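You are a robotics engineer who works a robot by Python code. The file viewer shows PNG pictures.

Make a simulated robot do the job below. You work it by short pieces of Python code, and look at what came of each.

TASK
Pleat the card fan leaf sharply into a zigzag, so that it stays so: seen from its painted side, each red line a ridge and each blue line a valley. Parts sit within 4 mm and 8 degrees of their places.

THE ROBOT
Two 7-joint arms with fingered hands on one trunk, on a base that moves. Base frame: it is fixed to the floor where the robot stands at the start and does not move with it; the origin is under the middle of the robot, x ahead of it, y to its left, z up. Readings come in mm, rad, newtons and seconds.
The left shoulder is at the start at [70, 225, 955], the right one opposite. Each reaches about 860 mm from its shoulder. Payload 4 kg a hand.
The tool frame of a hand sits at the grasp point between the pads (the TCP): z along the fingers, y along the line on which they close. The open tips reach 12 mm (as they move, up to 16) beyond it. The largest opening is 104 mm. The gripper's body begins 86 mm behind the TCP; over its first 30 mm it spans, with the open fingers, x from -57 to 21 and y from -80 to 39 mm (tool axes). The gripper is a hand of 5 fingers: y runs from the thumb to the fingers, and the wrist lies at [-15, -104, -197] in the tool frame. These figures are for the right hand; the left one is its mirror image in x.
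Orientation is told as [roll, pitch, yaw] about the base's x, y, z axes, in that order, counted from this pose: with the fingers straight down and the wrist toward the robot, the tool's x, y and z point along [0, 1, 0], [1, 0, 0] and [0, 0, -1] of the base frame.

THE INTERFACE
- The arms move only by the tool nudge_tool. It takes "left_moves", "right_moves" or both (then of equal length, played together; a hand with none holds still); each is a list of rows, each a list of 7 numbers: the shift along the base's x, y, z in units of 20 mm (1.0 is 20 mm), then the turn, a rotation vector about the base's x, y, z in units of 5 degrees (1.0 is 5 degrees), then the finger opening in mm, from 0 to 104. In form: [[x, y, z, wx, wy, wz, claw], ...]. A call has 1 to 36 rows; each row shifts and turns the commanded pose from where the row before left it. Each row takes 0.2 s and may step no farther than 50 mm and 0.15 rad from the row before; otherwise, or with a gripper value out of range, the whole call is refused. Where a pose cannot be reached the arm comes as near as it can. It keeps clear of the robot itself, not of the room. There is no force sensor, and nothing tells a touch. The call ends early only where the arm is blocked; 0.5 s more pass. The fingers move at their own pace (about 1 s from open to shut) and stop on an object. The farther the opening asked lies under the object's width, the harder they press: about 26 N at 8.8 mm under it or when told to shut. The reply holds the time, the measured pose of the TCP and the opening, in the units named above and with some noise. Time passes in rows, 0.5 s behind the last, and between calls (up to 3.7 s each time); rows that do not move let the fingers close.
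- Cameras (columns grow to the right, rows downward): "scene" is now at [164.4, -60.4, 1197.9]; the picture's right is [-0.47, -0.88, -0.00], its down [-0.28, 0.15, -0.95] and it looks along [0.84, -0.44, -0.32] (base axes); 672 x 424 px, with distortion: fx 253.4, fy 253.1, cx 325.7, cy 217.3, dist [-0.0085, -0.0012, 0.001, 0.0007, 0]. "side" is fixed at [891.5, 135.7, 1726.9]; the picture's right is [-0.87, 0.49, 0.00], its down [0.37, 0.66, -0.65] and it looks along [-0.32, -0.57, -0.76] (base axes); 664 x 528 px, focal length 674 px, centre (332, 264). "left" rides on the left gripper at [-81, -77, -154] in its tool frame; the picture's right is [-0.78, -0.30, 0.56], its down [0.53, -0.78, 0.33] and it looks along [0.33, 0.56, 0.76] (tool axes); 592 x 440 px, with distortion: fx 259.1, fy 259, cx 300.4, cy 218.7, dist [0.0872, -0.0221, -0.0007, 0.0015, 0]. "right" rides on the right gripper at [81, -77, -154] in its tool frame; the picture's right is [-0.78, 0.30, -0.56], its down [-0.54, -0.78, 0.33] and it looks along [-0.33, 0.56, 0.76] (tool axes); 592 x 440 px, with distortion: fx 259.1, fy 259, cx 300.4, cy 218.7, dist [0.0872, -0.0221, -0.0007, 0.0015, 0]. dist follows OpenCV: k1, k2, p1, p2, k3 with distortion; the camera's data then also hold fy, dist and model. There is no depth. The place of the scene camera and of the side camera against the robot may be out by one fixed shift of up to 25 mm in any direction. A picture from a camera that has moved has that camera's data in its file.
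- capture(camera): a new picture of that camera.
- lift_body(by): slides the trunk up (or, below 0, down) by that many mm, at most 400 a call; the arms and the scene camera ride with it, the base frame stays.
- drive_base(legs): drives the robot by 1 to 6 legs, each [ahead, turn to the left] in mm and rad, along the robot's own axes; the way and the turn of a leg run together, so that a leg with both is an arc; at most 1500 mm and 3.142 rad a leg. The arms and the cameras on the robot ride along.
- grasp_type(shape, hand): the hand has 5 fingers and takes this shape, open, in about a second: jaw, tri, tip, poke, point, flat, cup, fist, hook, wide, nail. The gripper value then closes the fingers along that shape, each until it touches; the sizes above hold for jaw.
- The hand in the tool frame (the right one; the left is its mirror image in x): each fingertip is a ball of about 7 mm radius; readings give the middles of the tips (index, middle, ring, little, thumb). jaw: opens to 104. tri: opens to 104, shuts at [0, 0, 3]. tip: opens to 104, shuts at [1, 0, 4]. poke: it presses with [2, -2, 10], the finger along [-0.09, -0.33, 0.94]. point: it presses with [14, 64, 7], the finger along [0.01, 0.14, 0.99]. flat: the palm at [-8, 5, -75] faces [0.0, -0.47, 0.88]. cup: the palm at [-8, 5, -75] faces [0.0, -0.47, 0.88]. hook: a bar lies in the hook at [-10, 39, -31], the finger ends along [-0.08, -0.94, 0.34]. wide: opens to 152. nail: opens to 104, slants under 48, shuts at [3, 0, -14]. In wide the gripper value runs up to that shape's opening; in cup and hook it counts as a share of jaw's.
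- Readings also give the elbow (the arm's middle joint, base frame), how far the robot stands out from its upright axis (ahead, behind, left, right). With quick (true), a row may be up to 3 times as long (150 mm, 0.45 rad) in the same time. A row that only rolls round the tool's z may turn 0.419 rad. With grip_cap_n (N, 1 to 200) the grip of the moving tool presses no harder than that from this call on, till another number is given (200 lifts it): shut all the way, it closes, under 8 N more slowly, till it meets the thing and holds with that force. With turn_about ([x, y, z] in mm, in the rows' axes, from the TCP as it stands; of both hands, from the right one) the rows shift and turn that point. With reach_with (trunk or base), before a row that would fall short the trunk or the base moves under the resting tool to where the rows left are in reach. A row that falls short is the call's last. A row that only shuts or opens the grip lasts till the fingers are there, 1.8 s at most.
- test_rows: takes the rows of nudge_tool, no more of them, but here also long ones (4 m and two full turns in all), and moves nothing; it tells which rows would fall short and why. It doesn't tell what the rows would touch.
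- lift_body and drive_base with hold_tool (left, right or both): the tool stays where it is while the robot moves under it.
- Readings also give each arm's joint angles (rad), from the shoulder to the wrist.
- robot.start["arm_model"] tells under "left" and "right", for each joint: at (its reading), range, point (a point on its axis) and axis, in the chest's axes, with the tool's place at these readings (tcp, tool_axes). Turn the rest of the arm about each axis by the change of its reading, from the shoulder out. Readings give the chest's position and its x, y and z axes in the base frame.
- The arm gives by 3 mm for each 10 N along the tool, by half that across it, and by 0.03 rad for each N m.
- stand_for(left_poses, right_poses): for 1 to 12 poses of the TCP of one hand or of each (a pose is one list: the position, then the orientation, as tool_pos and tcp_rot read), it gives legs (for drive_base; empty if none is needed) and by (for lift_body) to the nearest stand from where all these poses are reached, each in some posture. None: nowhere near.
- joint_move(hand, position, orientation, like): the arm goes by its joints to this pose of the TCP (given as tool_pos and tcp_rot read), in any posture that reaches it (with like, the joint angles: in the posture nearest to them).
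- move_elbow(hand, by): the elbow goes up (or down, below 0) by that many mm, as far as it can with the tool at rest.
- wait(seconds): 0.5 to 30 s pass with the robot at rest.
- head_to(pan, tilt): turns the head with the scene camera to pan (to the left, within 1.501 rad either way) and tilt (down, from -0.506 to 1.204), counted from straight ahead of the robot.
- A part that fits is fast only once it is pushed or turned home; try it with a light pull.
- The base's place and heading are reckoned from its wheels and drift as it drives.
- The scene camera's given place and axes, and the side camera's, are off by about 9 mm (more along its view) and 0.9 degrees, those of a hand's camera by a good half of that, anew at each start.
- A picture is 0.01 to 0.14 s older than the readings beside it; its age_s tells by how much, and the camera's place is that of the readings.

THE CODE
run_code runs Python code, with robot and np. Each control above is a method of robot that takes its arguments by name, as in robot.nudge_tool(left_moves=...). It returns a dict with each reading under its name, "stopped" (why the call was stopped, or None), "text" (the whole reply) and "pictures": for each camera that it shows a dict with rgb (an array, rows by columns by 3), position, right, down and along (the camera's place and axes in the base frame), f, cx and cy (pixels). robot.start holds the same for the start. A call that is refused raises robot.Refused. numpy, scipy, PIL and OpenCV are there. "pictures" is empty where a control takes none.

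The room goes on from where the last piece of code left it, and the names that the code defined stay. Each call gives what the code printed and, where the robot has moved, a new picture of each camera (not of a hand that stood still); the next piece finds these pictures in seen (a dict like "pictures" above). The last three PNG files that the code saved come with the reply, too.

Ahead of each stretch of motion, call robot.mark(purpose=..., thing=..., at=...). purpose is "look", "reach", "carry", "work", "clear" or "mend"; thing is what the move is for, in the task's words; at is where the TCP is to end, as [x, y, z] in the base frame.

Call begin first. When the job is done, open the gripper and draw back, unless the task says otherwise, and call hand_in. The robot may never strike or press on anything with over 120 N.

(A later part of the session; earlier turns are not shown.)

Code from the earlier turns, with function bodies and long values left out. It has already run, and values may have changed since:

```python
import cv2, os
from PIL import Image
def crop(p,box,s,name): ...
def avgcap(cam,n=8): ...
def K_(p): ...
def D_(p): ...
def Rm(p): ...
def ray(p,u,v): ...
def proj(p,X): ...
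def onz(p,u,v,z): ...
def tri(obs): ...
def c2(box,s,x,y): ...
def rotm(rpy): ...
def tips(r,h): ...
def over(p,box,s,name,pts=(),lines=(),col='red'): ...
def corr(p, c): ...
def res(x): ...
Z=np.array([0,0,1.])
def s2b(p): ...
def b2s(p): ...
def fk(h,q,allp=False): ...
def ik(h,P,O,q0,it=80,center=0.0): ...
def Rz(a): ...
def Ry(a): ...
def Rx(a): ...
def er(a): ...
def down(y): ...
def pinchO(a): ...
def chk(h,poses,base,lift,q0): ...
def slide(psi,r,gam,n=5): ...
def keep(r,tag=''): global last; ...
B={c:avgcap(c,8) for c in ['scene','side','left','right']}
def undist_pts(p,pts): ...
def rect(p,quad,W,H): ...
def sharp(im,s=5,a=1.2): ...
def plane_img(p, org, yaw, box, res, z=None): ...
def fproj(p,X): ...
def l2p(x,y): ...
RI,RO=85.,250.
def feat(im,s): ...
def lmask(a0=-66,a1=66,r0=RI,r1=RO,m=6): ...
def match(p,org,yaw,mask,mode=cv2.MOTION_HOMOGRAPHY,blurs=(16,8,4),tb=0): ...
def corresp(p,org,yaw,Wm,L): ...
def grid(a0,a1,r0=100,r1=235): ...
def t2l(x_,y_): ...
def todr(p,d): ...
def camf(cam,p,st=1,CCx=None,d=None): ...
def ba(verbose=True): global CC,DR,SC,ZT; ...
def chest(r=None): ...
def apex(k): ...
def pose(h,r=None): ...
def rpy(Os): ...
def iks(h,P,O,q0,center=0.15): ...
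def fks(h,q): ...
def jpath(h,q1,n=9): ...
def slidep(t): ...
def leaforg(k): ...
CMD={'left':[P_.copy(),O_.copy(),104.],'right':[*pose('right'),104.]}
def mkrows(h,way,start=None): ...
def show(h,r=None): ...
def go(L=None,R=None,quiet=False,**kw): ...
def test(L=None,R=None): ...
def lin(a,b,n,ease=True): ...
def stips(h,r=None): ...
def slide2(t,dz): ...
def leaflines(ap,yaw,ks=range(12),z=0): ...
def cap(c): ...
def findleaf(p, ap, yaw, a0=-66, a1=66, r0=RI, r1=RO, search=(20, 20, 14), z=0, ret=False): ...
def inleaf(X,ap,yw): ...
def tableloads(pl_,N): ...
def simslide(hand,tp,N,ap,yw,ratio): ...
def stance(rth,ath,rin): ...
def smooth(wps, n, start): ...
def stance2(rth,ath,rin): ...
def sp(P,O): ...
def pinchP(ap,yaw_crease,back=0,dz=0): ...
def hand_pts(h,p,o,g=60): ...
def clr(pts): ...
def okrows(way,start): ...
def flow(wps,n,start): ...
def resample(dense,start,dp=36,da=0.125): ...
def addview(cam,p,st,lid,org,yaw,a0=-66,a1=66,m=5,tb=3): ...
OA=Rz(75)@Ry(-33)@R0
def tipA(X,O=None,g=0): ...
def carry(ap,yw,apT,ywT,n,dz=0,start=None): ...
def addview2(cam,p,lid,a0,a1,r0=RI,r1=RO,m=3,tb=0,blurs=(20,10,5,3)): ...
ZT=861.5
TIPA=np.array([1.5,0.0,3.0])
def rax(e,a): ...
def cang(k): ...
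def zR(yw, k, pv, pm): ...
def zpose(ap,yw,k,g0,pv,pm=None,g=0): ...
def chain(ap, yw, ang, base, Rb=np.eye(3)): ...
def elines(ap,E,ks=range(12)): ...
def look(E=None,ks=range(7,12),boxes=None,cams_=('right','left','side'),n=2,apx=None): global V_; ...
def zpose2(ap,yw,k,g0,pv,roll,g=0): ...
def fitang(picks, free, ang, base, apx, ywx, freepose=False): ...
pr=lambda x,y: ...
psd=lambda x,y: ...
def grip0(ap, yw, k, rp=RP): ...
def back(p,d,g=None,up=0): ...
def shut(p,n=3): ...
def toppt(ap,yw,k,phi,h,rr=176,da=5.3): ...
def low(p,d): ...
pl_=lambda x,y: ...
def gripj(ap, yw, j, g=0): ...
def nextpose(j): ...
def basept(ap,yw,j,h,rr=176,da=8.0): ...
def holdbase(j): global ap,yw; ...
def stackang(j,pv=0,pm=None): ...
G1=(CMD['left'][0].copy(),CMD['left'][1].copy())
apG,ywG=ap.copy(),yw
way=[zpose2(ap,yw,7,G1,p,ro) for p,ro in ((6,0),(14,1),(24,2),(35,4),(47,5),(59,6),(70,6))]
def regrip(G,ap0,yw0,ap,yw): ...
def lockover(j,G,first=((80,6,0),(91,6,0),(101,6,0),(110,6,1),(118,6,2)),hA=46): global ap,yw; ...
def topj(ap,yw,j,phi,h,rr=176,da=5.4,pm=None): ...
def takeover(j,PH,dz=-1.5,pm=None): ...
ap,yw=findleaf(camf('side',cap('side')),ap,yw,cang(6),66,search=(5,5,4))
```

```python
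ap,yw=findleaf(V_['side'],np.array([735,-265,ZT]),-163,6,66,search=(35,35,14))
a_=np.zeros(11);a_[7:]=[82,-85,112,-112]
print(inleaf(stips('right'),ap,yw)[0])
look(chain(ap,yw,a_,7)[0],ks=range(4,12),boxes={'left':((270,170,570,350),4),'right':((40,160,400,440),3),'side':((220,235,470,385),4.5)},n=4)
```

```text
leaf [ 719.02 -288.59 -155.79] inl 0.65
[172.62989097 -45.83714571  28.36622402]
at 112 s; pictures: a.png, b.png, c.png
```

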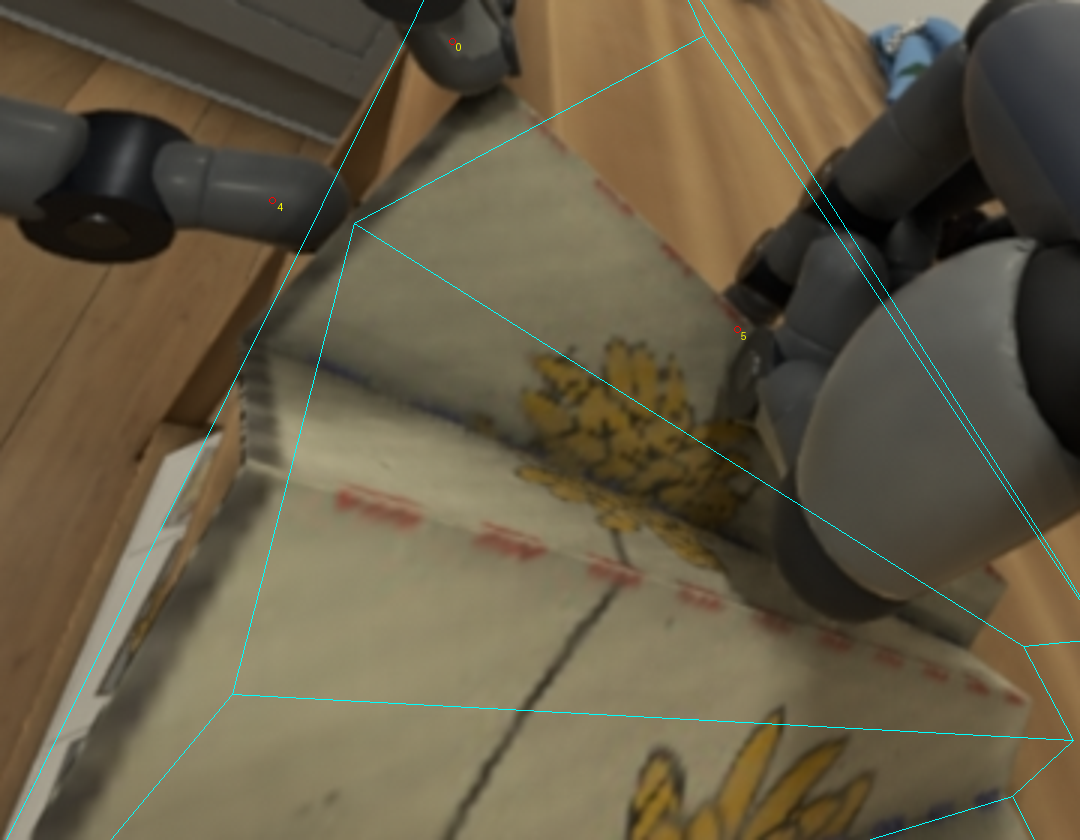

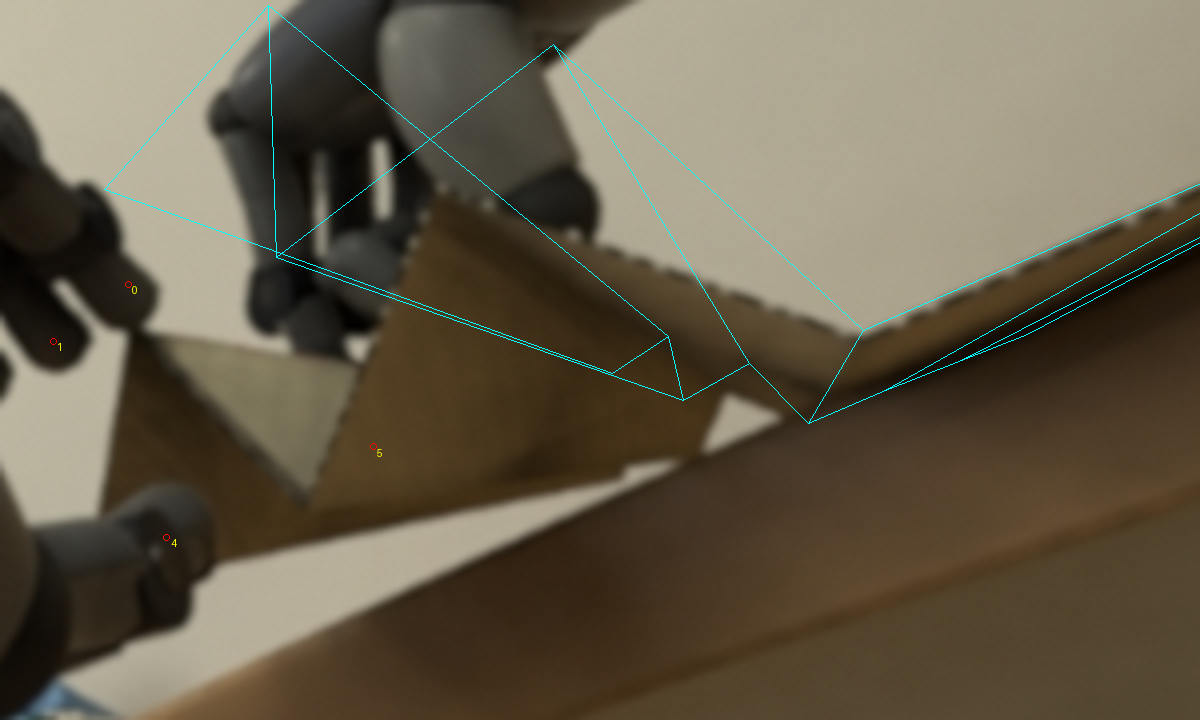

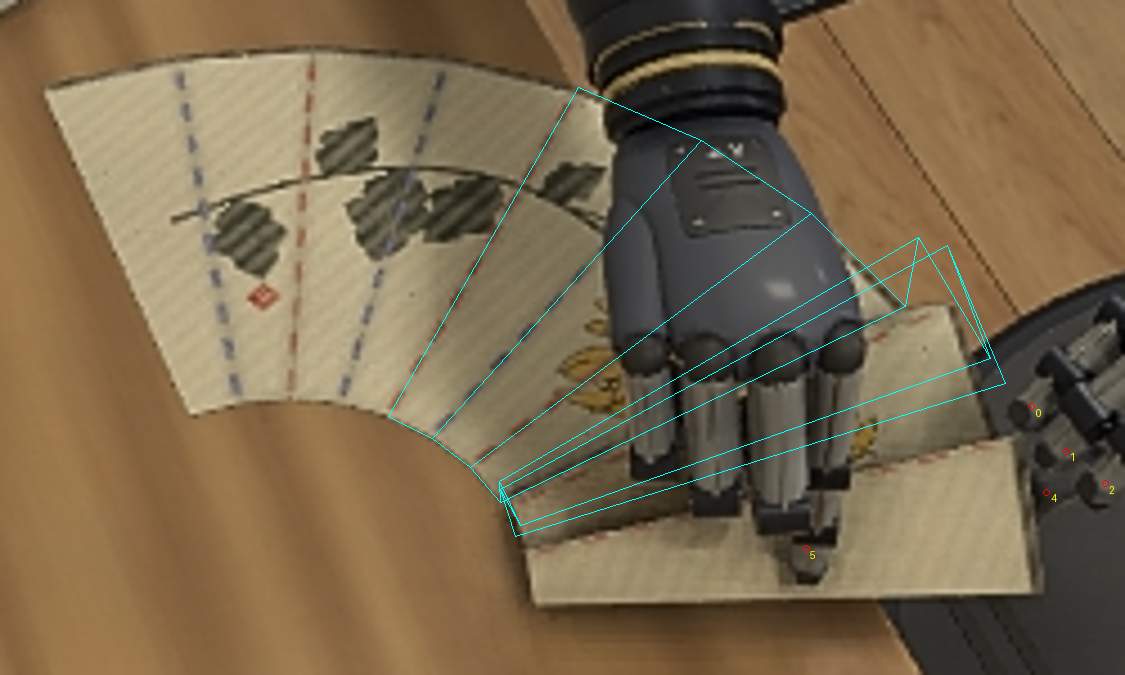

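```python
f1=lambda x,y:c2((270,170),4,x,y);f2=lambda x,y:c2((220,235),4.5,x,y);f3=lambda x,y:c2((40,160),3,x,y)
pk=[(V_['left'],8,RO,f1(440,195)),(V_['left'],9,RO,f1(312,510)),(V_['left'],10,RO,f1(132,330)),(V_['left'],7,RO,f1(850,338)),
(V_['side'],8,RO,f2(953,306)),(V_['side'],10,RO,f2(1013,437)),(V_['side'],11,RO,f2(1042,593)),(V_['side'],11,RI,f2(535,605)),(V_['side'],10,RI,f2(523,550)),
(V_['right'],8,RO,f3(243,465)),(V_['right'],9,RO,f3(243,338)),(V_['right'],10,RO,f3(503,85)),(V_['right'],8,RI,f3(1030,700))]
a_,ap_,Rb_=fitang(pk,[7,8,9,10],np.array([0]*7+[50,-100,110,-110.]),7,ap,yw,freepose=1.0)
E,Rs=chain(ap_,yw,a_,7,Rb_);print(inleaf(ap_+RO*E,ap,yw).round(1)[6:])
print(inleaf(stips('left'),ap,yw).round(1))
```

```text
angles [ 5.380e+01 -8.920e+01  9.920e+01 -1.105e+02  1.300e+00  1.000e-01
 -7.000e-01  0.000e+00 -1.000e-01 -1.000e-01] res [ 0.3 -0.6 -0.7  0.6  0.5 -0.5  3.8  0.5 -0.2 -0.1  1.4  0.3 -0.6  0.
 -1.1  0.4 -0.2  1.2  0.5 -0.8 -0.4 -0.2 -5.4 -5.7  2.4  0.8]
[[248.8  -6.   -1. ]
 [248.7 -18.1  -1. ]
 [245.2 -25.3  41. ]
 [248.6 -35.    9.9]
 [242.4 -40.8  55.6]
 [248.3 -48.6  16.1]]
[[247.9 -38.8  60.4]
 [255.3 -42.7  58.6]
 [265.4 -45.4  58.1]
 [281.2 -47.   64.8]
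 [257.4 -39.9  16.3]]
at 112 s; pictures: none, as the robot has not moved
```

```python
RA=166.
x0=CMD['right'][0]+OA@TIPA;xb=basept(ap,yw,1,0,rr=RA,da=8.2);c=CMD['left']
robot.mark(purpose="mend",thing="second pleat of the fan leaf",at=s2b(tipA(xb+Z*2)[0]).round(0).tolist())
Lw=flow([back(c,20),(back(c,48)[0]+[0,-25,0],c[1],30)],6,c)
Rw=[tipA(x0,g=104)]+flow([tipA(x0+[2,-10,35],g=104),tipA(x0+[2,-50,62],g=104),tipA(xb+[0,-10,62],g=104),tipA(xb+[0,-6,24],g=104)],14,CMD['right'])
r=go(L=Lw,R=Rw)
ap,yw=findleaf(camf('side',cap('side')),ap,yw,6,66,search=(15,15,8))
xb=basept(ap,yw,1,0,rr=RA,da=8.2)
r=go(R=[tipA(xb+Z*h,g=104) for h in (14,7,3.5,1.5)])
keep(robot.grasp_type(shape='tri',hand='left'));CMD['left'][2]=104;show('left')
ap,yw=findleaf(camf('side',cap('side')),ap,yw,-6,66,search=(5,5,2))
a_=np.zeros(11);a_[7:]=[76,-83,108,-110]
look(chain(ap,yw,a_,7)[0],ks=range(4,12),boxes={'left':((240,120,590,370),3.4),'right':((40,40,400,400),3),'side':((220,235,470,385),4.5)},n=3)
```

```text
left P [ 424.7 -249.4  907.6] lag [ 0.  -1.3  1.1] rot [ 0.1  0.1 -0.4] w 29.1 q [-0.316, 0.754, -0.993, 2.398, 1.134, 1.279, -1.429]
   tips [[-5.8, 22.2, 4.2], [10.5, 21.5, 4.7], [27.1, 22.0, 0.0], [42.9, 23.7, -11.7], [0.5, -23.3, 2.9]]
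right P [ 558.6 -336.2  887.4] lag [-0.6  1.6 -0.6] rot [ 0.1  0.  -0.3] w 0.0 q [1.431, 0.667, -1.688, 1.957, 1.414, -0.202, -0.023]
   tips [[1.5, 1.6, 2.5], [-8.9, -4.0, -46.4], [-24.0, -7.1, -54.7], [-37.3, -8.5, -61.3], [6.4, -3.4, -41.3]]
["left joints allow a turn about the tool's z of: [0.524, -0.873]", "right joints allow a turn about the tool's z of: [0.0, 0.0]"]
leaf [ 710.3  -277.92 -159.54] inl 0.27
right P [ 546.3 -310.2  868.5] lag [-1.9  0.4  3. ] rot [ 0.3 -0.2 -0.3] w 0.0 q [1.295, 0.595, -1.595, 1.948, 1.108, -0.269, 0.194]
   tips [[2.6, 2.7, 3.5], [-8.9, -4.0, -46.4], [-24.0, -7.1, -54.7], [-37.3, -8.5, -61.3], [6.4, -3.4, -41.3]]
["right joints allow a turn about the tool's z of: [1.92, 0.0]"]
left P [ 424.2 -249.5  907.7] lag [-0.5 -1.5  1.2] rot [ 0.2  0.1 -0.4] w 98.4 q [-0.316, 0.752, -0.993, 2.398, 1.134, 1.279, -1.429]
   tips [[-8.6, 58.8, 2.8], [9.2, 58.7, 4.2], [25.9, -6.8, -52.3], [35.6, -8.0, -57.7], [-0.2, -58.5, 1.9]]
leaf [ 719.8  -284.47 -157.65] inl 0.58
at 117 s; pictures: scene, right, left, side, a.png, b.png, c.png
```

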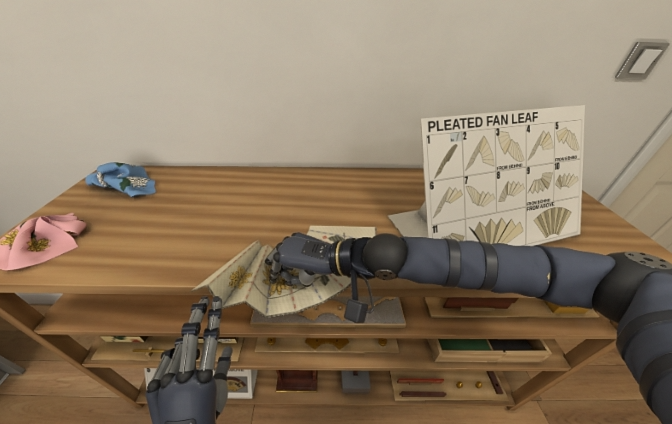

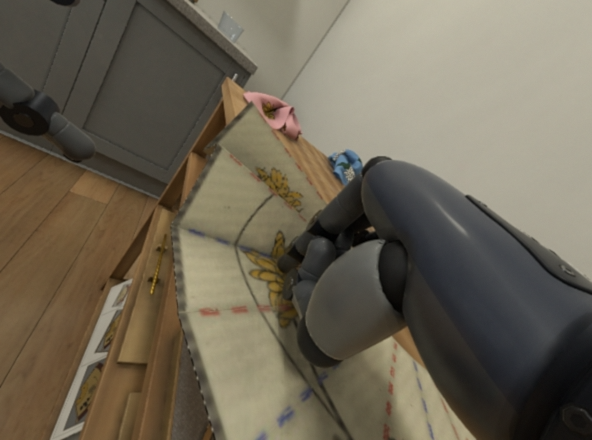

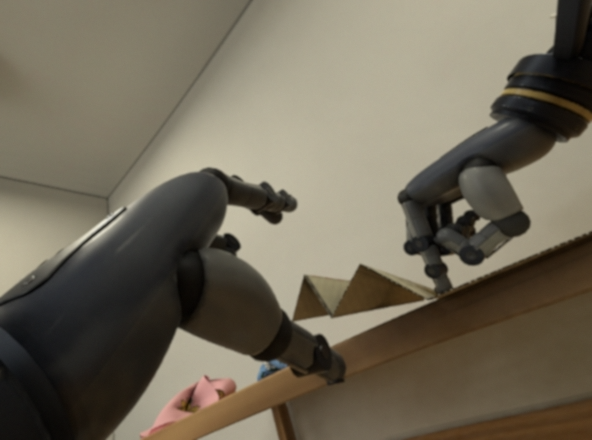

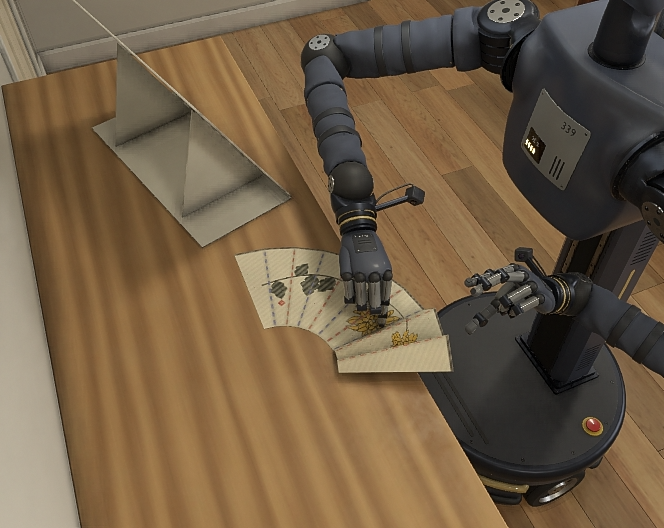

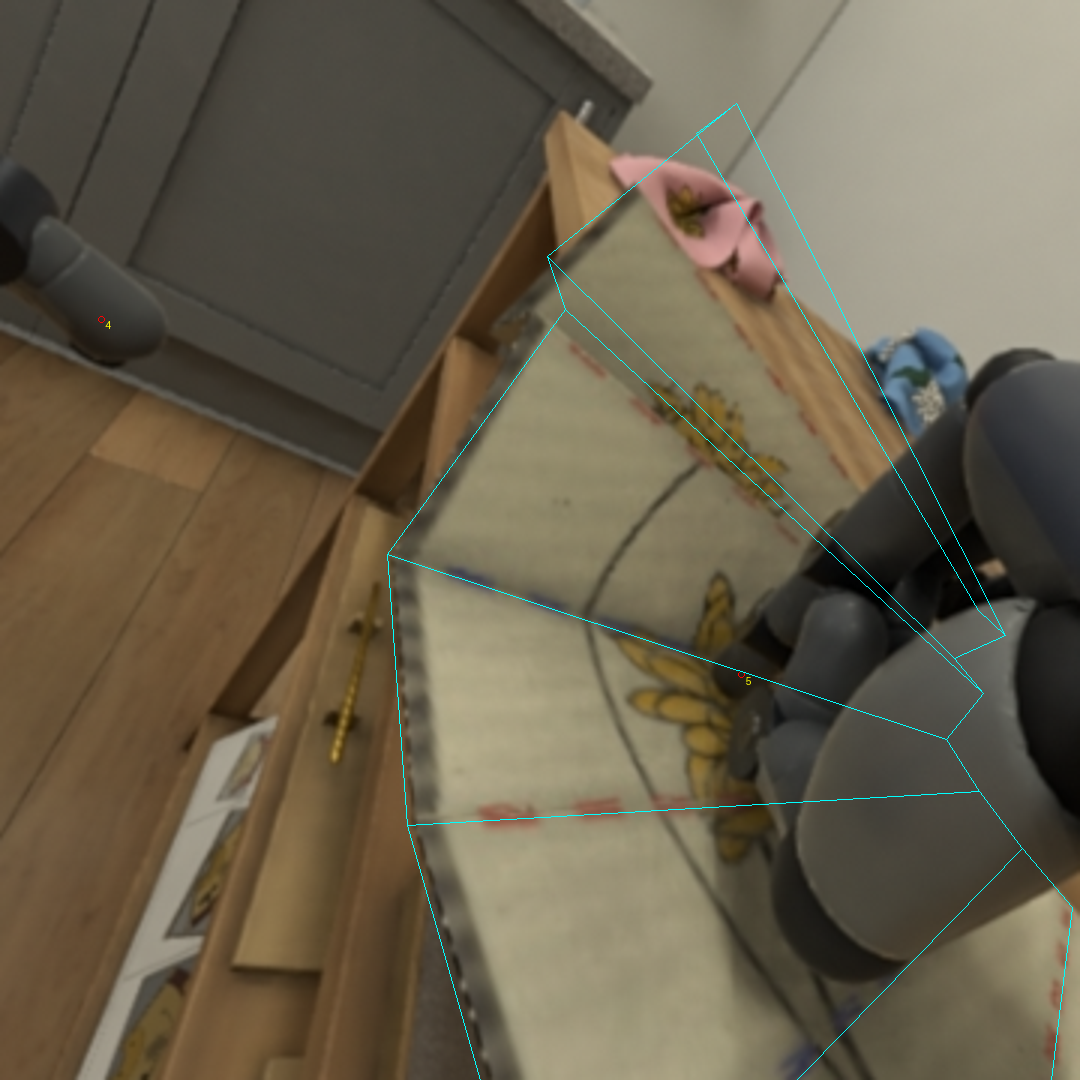

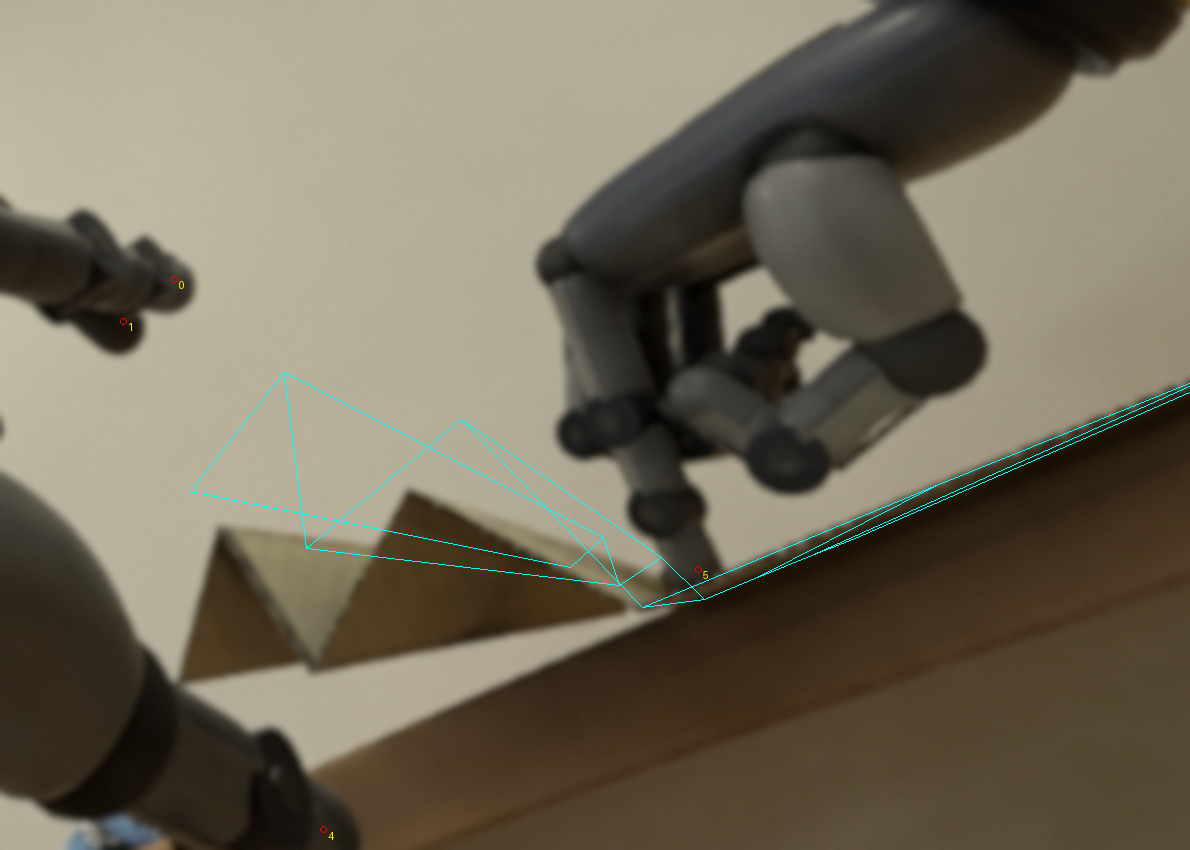

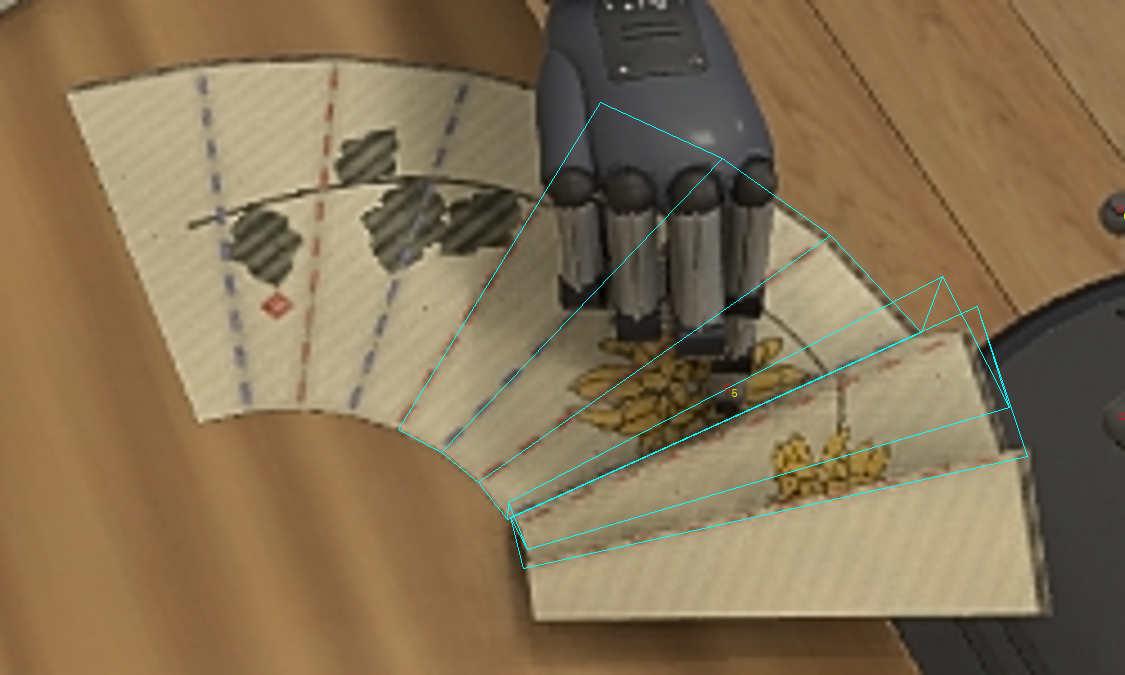

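```python
f1=lambda x,y:c2((240,120),3.4,x,y);f3=lambda x,y:c2((40,40),3,x,y)
pk=[(V_['left'],8,RO,f1(408,490)),(V_['left'],9,RO,f1(312,673)),(V_['left'],10,RO,f1(220,526)),(V_['left'],11,RO,f1(179,684)),
(V_['side'],8,RO,f2(972,333)),(V_['side'],10,RO,f2(1028,455)),(V_['side'],11,RO,f2(1050,612)),(V_['side'],11,RI,f2(535,619)),
(V_['right'],8,RO,f3(533,308)),(V_['right'],10,RO,f3(635,188)),(V_['right'],7,RO,f3(388,555))]
a_,ap_,Rb_=fitang(pk,[7,8,9,10],np.array([0]*7+[50,-100,110,-110.]),7,ap,yw,freepose=1.0)
E,Rs=chain(ap_,yw,a_,7,Rb_);print(inleaf(ap_+RO*E,ap,yw).round(1)[6:])
print(inleaf(stips('right'),ap,yw)[0].round(1))
```

```text
angles [ 5.440e+01 -8.260e+01  9.850e+01 -1.041e+02  6.000e-01 -2.000e-01
 -3.000e-01  0.000e+00 -1.000e-01 -3.000e-01] res [ 0.7  0.3  0.2  0.3  0.1 -0.  -0.2  0.2 -0.7 -0.3 -0.3 -0.8 -0.1  1.
 -0.6  0.3 -0.4 -0.3 -0.3 -2.6  0.3 -0.3]
[[249.5  -6.2  -0.7]
 [249.4 -18.2  -0.7]
 [245.9 -25.3  41.5]
 [248.9 -35.8  15.9]
 [241.  -40.4  63.8]
 [247.2 -50.1  32.6]]
[175.8 -15.2   5.4]
at 117 s; pictures: none, as the robot has not moved
```

```python
cR_,cS_=camf('right',B['right']),camf('scene',B['scene'])
qR=[(98,46),(338,175),(280,272),(66,225)];qS=[(421,119),(584,105),(580,234),(431,270)]
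Q=[tri([(cR_,*a),(cS_,*b)]) for a,b in zip(qR,qS)]
for X,e in Q: print(b2s(X).round(1),e)
Q=np.array([q[0] for q in Q]);print([np.linalg.norm(Q[i]-Q[(i+1)%4]).round(1) for i in range(4)])
ex=Q[2]-Q[3];ex[2]=0;ex/=np.linalg.norm(ex);ey=Q[0]-Q[3];ey-=ex*(ey@ex);ey/=np.linalg.norm(ey)
def cardimg(p,x0,x1,y0,y1,res):
    xs_,ys_=np.meshgrid(np.arange(x0,x1,res),np.arange(y1,y0,-res))
    uv=fproj(p,(Q[3]+xs_[...,None]*ex+ys_[...,None]*ey).reshape(-1,3)).reshape(*xs_.shape,2).astype(np.float32)
    return cv2.remap(p['rgb'],uv[...,0],uv[...,1],cv2.INTER_LANCZOS4)
Image.fromarray(sharp(cardimg(cR_,80,450,-5,105,0.28),6,1.2)).save('a.png')
Image.fromarray(sharp(cardimg(cS_,80,450,-5,105,0.28),6,.6)).save('b.png')
```

```text
[ 714.9 -585.2 1126.6] [1.4, 1.4]
[ 792.9 -949.4 1139.2] [0.8, 0.8]
[  680.9 -1024.7   874.3] [0.5, 0.5]
[ 569.9 -626.3  871.7] [0.1, 0.1]
[np.float64(372.7), np.float64(297.3), np.float64(413.5), np.float64(296.2)]
at 117 s; pictures: a.png, b.png
```

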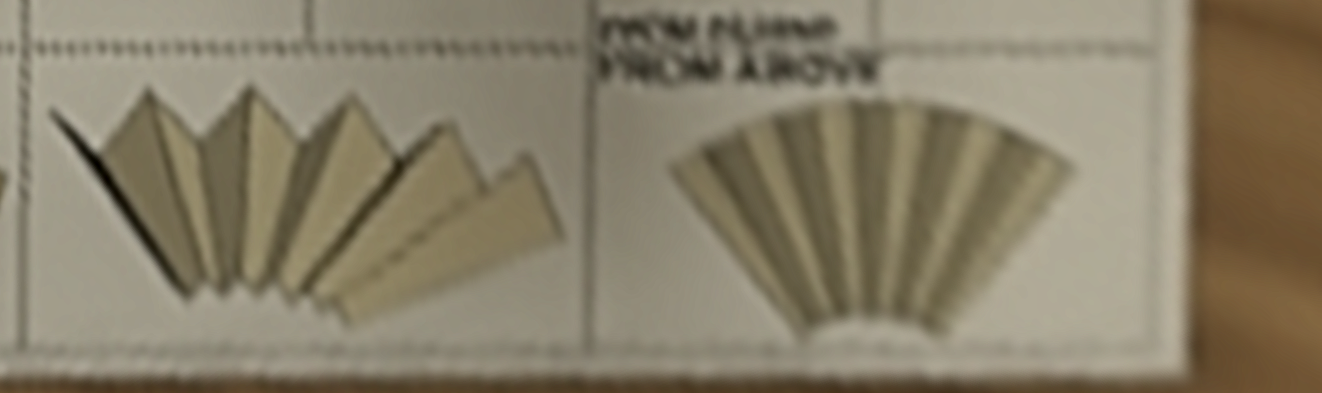

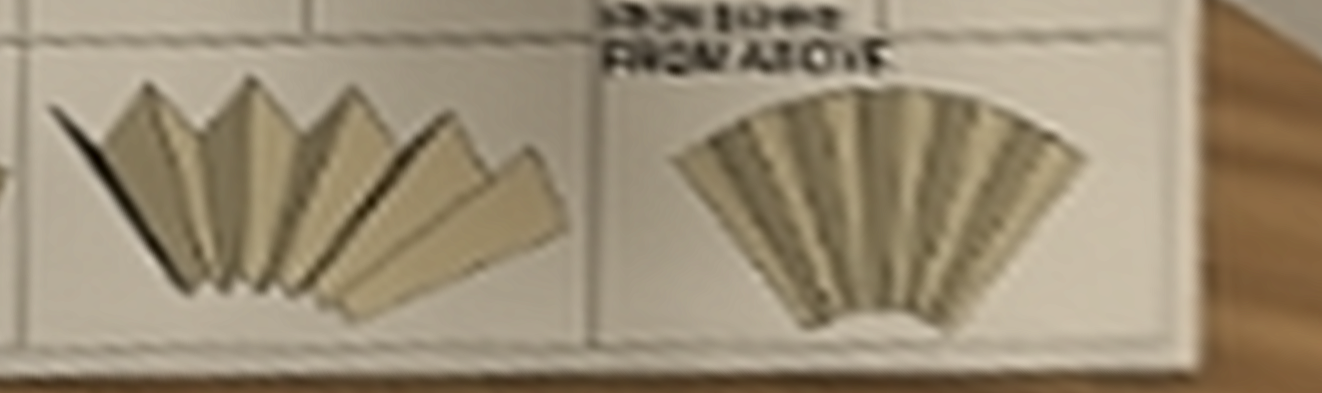

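```python
for th in (100,105,110,115):
    a=np.array([0]+[th if k%2 else -th for k in range(1,11)],float);E,_=chain(np.zeros(3),0,a,6)
    nrm=np.linalg.svd(E[0::2]-E[0::2].mean(0))[2][2];pj=lambda e:(e-nrm*(e@nrm))/np.linalg.norm(e-nrm*(e@nrm))
    print(th,np.degrees(np.arccos(pj(E[0])@pj(E[11]))).round(1))
AG_=5.9
x0=CMD['right'][0]+OA@TIPA;xb=basept(ap,yw,1,0,rr=RA,da=8.4)
G1=grip0(ap,yw,8,rp=235);pg=zpose(ap,yw,7,G1,54.4,82.6,g=18)
robot.mark(purpose="reach",thing="second pleat of the fan leaf",at=s2b(pg[0]).round(0).tolist())
Rw=[tipA(x0+Z*8,g=104),tipA((x0+xb)/2+Z*12,g=104),tipA(xb+Z*10,g=104),tipA(xb+Z*5,g=104),tipA(xb+Z*2,g=104)]
Lw=flow([back(pg,34,20)],8,CMD['left']);Lw=[(w[0],w[1],max(20,90-14*i)) for i,w in enumerate(Lw)]
r=go(L=Lw,R=Rw)
ap,yw=findleaf(camf('side',cap('side')),ap,yw,-6,66,search=(5,5,2))
a_=stackang(1,54.4,82.6);a_[9:]=[98.5,-104]
look(chain(ap,yw,a_,7)[0],ks=range(6,12),boxes={'left':((220,170,500,370),4),'right':((40,40,400,400),3),'side':((300,255,520,385),5)},n=3)
print(inleaf(stips('right'),ap,yw)[0].round(1))
```

```text
100 84.8
105 80.3
110 75.6
115 70.8
left P [ 450.5 -248.6  894.8] lag [-1.7 -1.   1.3] rot [ 0.  -0.1 -0.2] w 19.7 q [-0.232, 0.714, -0.983, 2.34, 1.293, 1.346, -0.935]
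   tips [[-8.2, 16.0, 3.6], [8.8, 15.7, 3.9], [25.8, -7.1, -55.8], [36.6, -7.6, -62.1], [0.5, -18.0, 3.6]]
right P [ 559.3 -323.3  867.9] lag [ 0.4 -0.2  1.9] rot [ 0.3 -0.2 -0.3] w 0.0 q [1.384, 0.62, -1.691, 1.922, 1.271, -0.185, 0.079]
   tips [[2.6, 1.6, 3.4], [-8.9, -4.0, -46.4], [-24.0, -7.1, -54.7], [-37.3, -8.5, -61.3], [6.4, -3.4, -41.3]]
["left joints allow a turn about the tool's z of: [1.571, -0.524]", "right joints allow a turn about the tool's z of: [1.92, 0.0]"]
leaf [ 717.79 -287.62 -157.26] inl 0.54
[163.3 -11.5   4.4]
at 119 s; pictures: scene, right, left, side, a.png, b.png, c.png
```

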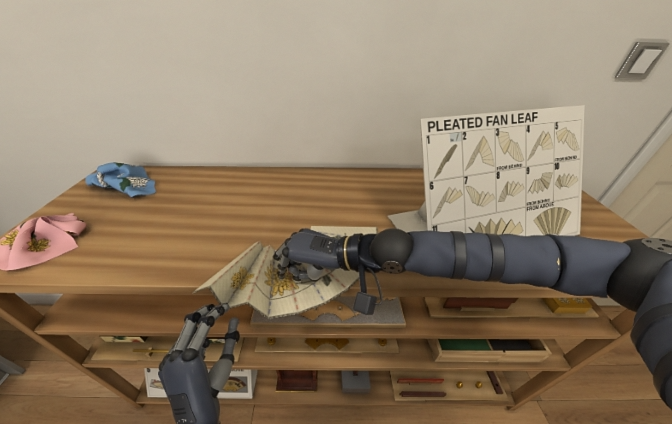

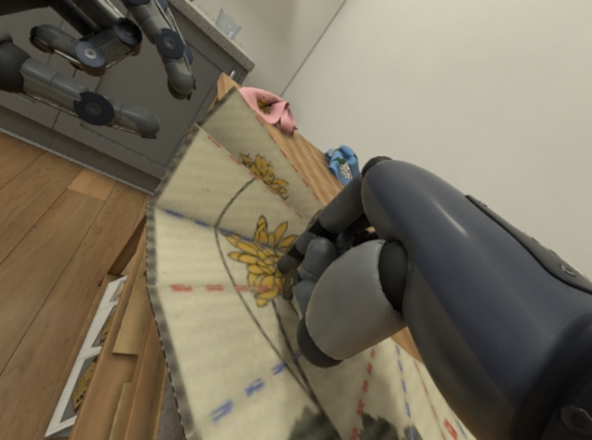

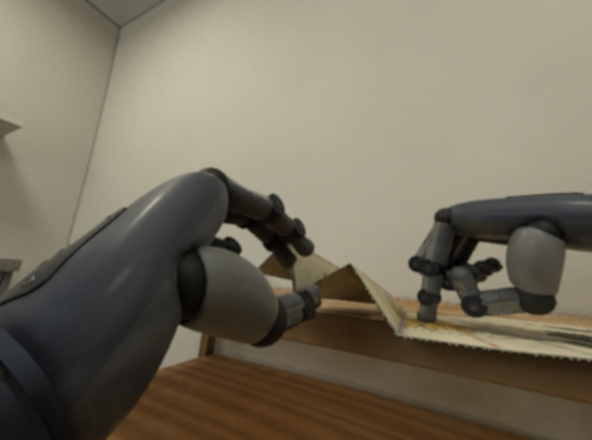

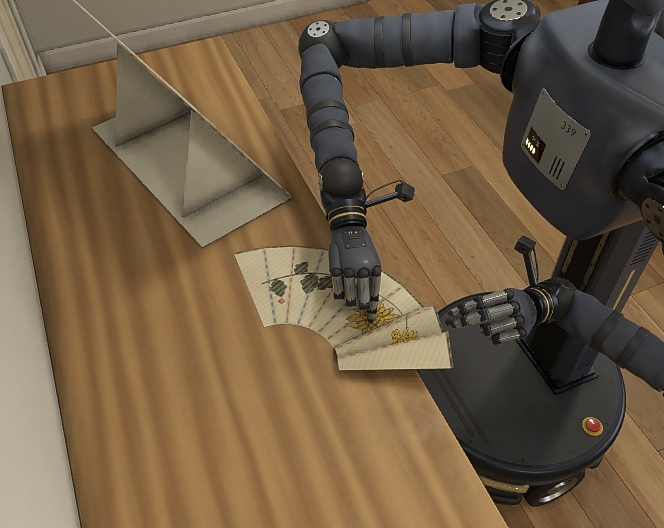

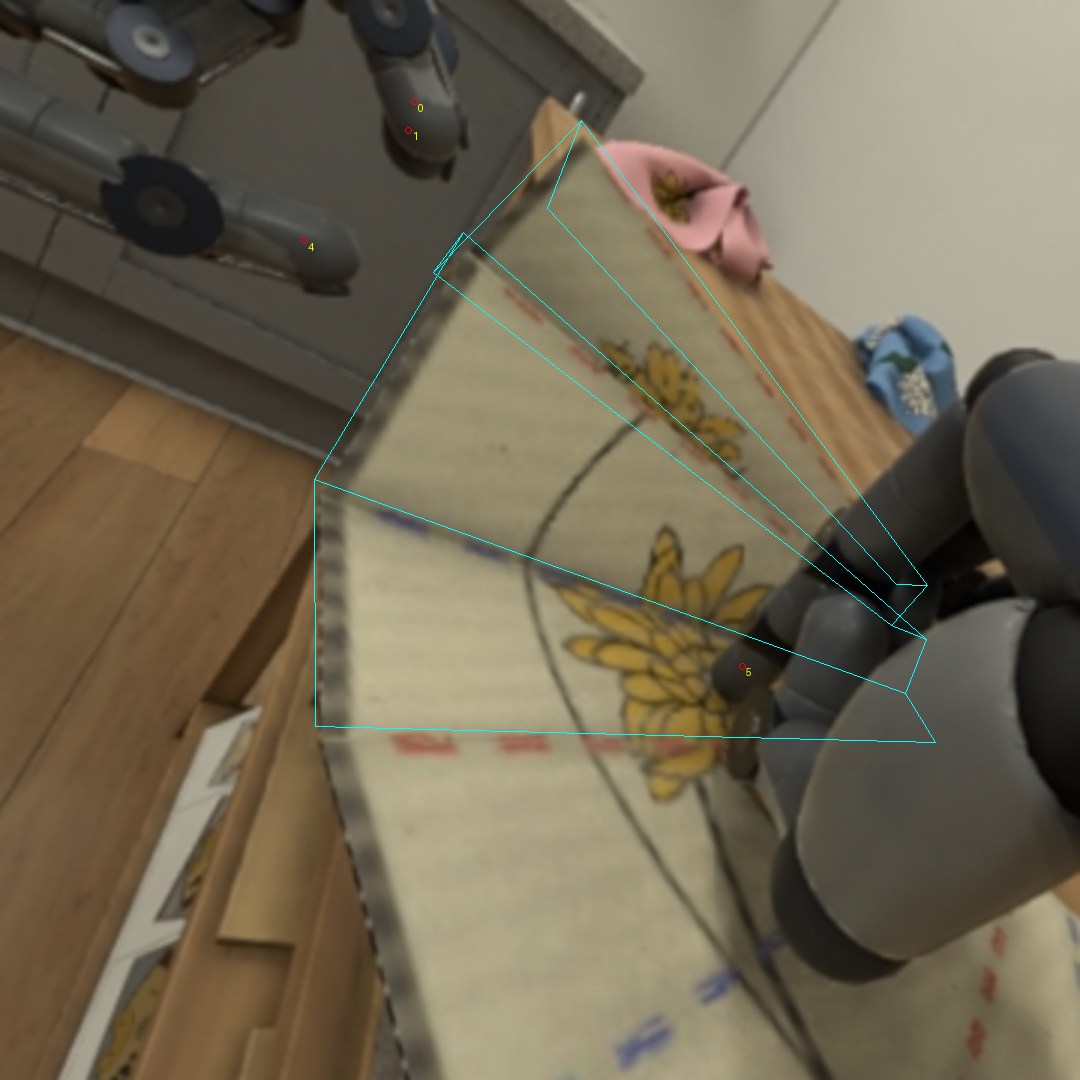

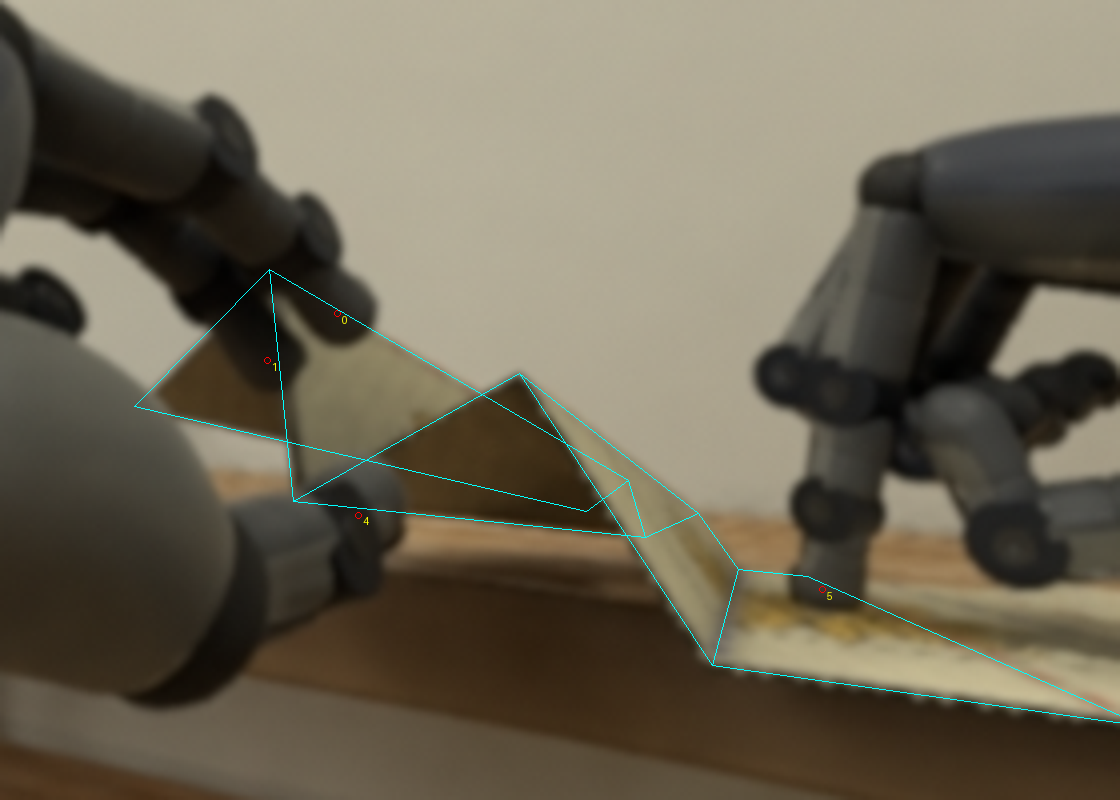

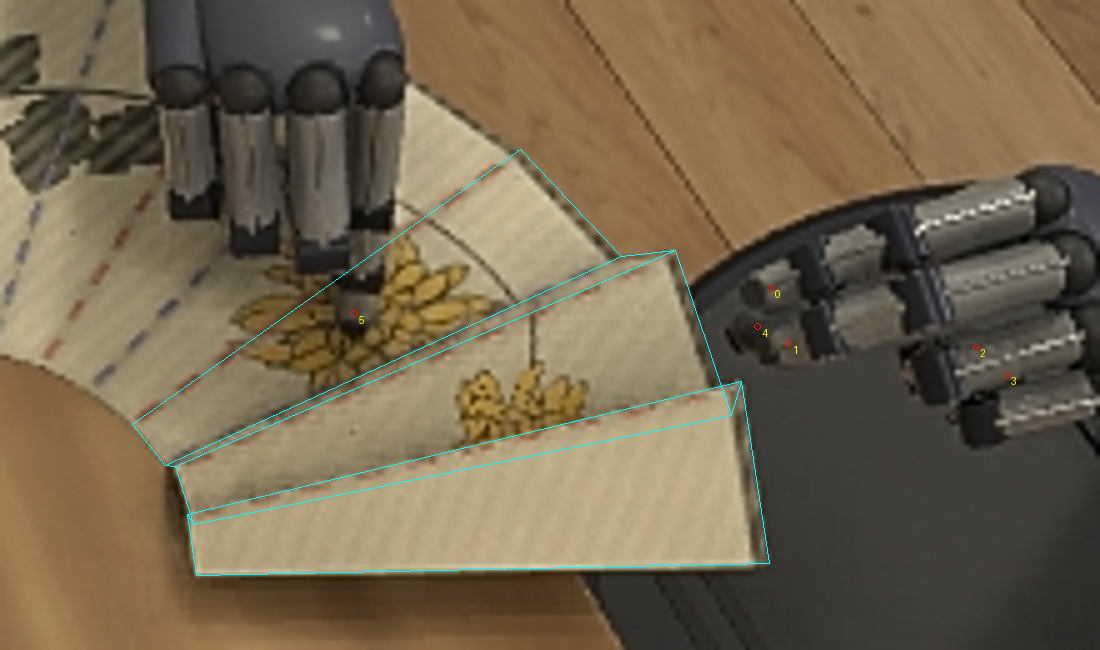

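```python
G1=grip0(ap,yw,8,rp=235);pg=zpose(ap,yw,7,G1,54.4,82.6,g=17)
r=go(L=lin(CMD['left'],pg,4)+[(pg[0],pg[1],6)],quiet=True)
r=go(L=shut(pg,3))
def zp3(ap,yw,k,G,pv,pm,roll=0,d=0):
    P,O,_=zpose(ap,yw,k,G,pv,pm);return (P-Z*d,rax(O[:,2],-roll)@O,0)
way=[zp3(ap,yw,7,G1,*a) for a in ((62,86,0),(72,90,1),(83,95,3),(94,101,4),(104,108,5,1),(111,113,5,2))]
robot.mark(purpose="work",thing="second pleat of the fan leaf",at=s2b(zp3(ap,yw,7,G1,140,138)[0]).round(0).tolist())
r=go(L=way)
apG,ywG=ap.copy(),yw
ap,yw=findleaf(camf('side',cap('side')),ap,yw,-6,66,search=(5,5,2))
a_=stackang(1,111,113);a_[9:]=[99,-104]
BX={'left':((220,130,500,370),3.5),'right':((60,20,400,380),3),'side':((290,235,510,385),5)}
look(chain(ap,yw,a_,7)[0],ks=range(6,12),boxes=BX)
```

```text
["left joints allow a turn about the tool's z of: [1.745, -0.873]"]
left P [ 483.4 -256.3  890. ] lag [-0.   0.7  0.5] rot [ 0.1 -0.1 -0. ] w 2.5 q [-0.159, 0.648, -0.949, 2.276, 1.354, 1.297, -0.951]
   tips [[-7.6, 4.6, 2.3], [13.9, 5.1, 2.0], [24.6, -5.9, -62.6], [37.3, -5.6, -69.0], [0.2, -4.9, 2.0]]
["left joints allow a turn about the tool's z of: [1.745, -0.873]"]
left P [ 482.7 -300.9  904.3] lag [-1.7 -0.6 -0. ] rot [ 0.2 -0.  -0.1] w 2.1 q [-0.122, 0.497, -1.005, 2.293, 1.33, 1.194, -1.51]
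   tips [[-5.4, 4.8, 4.0], [9.4, 6.4, 2.4], [26.1, -3.4, -66.7], [36.9, -4.6, -70.1], [0.2, -4.9, 2.0]]
["left joints allow a turn about the tool's z of: [0.873, -1.222]"]
leaf [ 717.05 -282.53 -155.86] inl 0.54
at 125 s; pictures: scene, left, side, a.png, b.png, c.png
```

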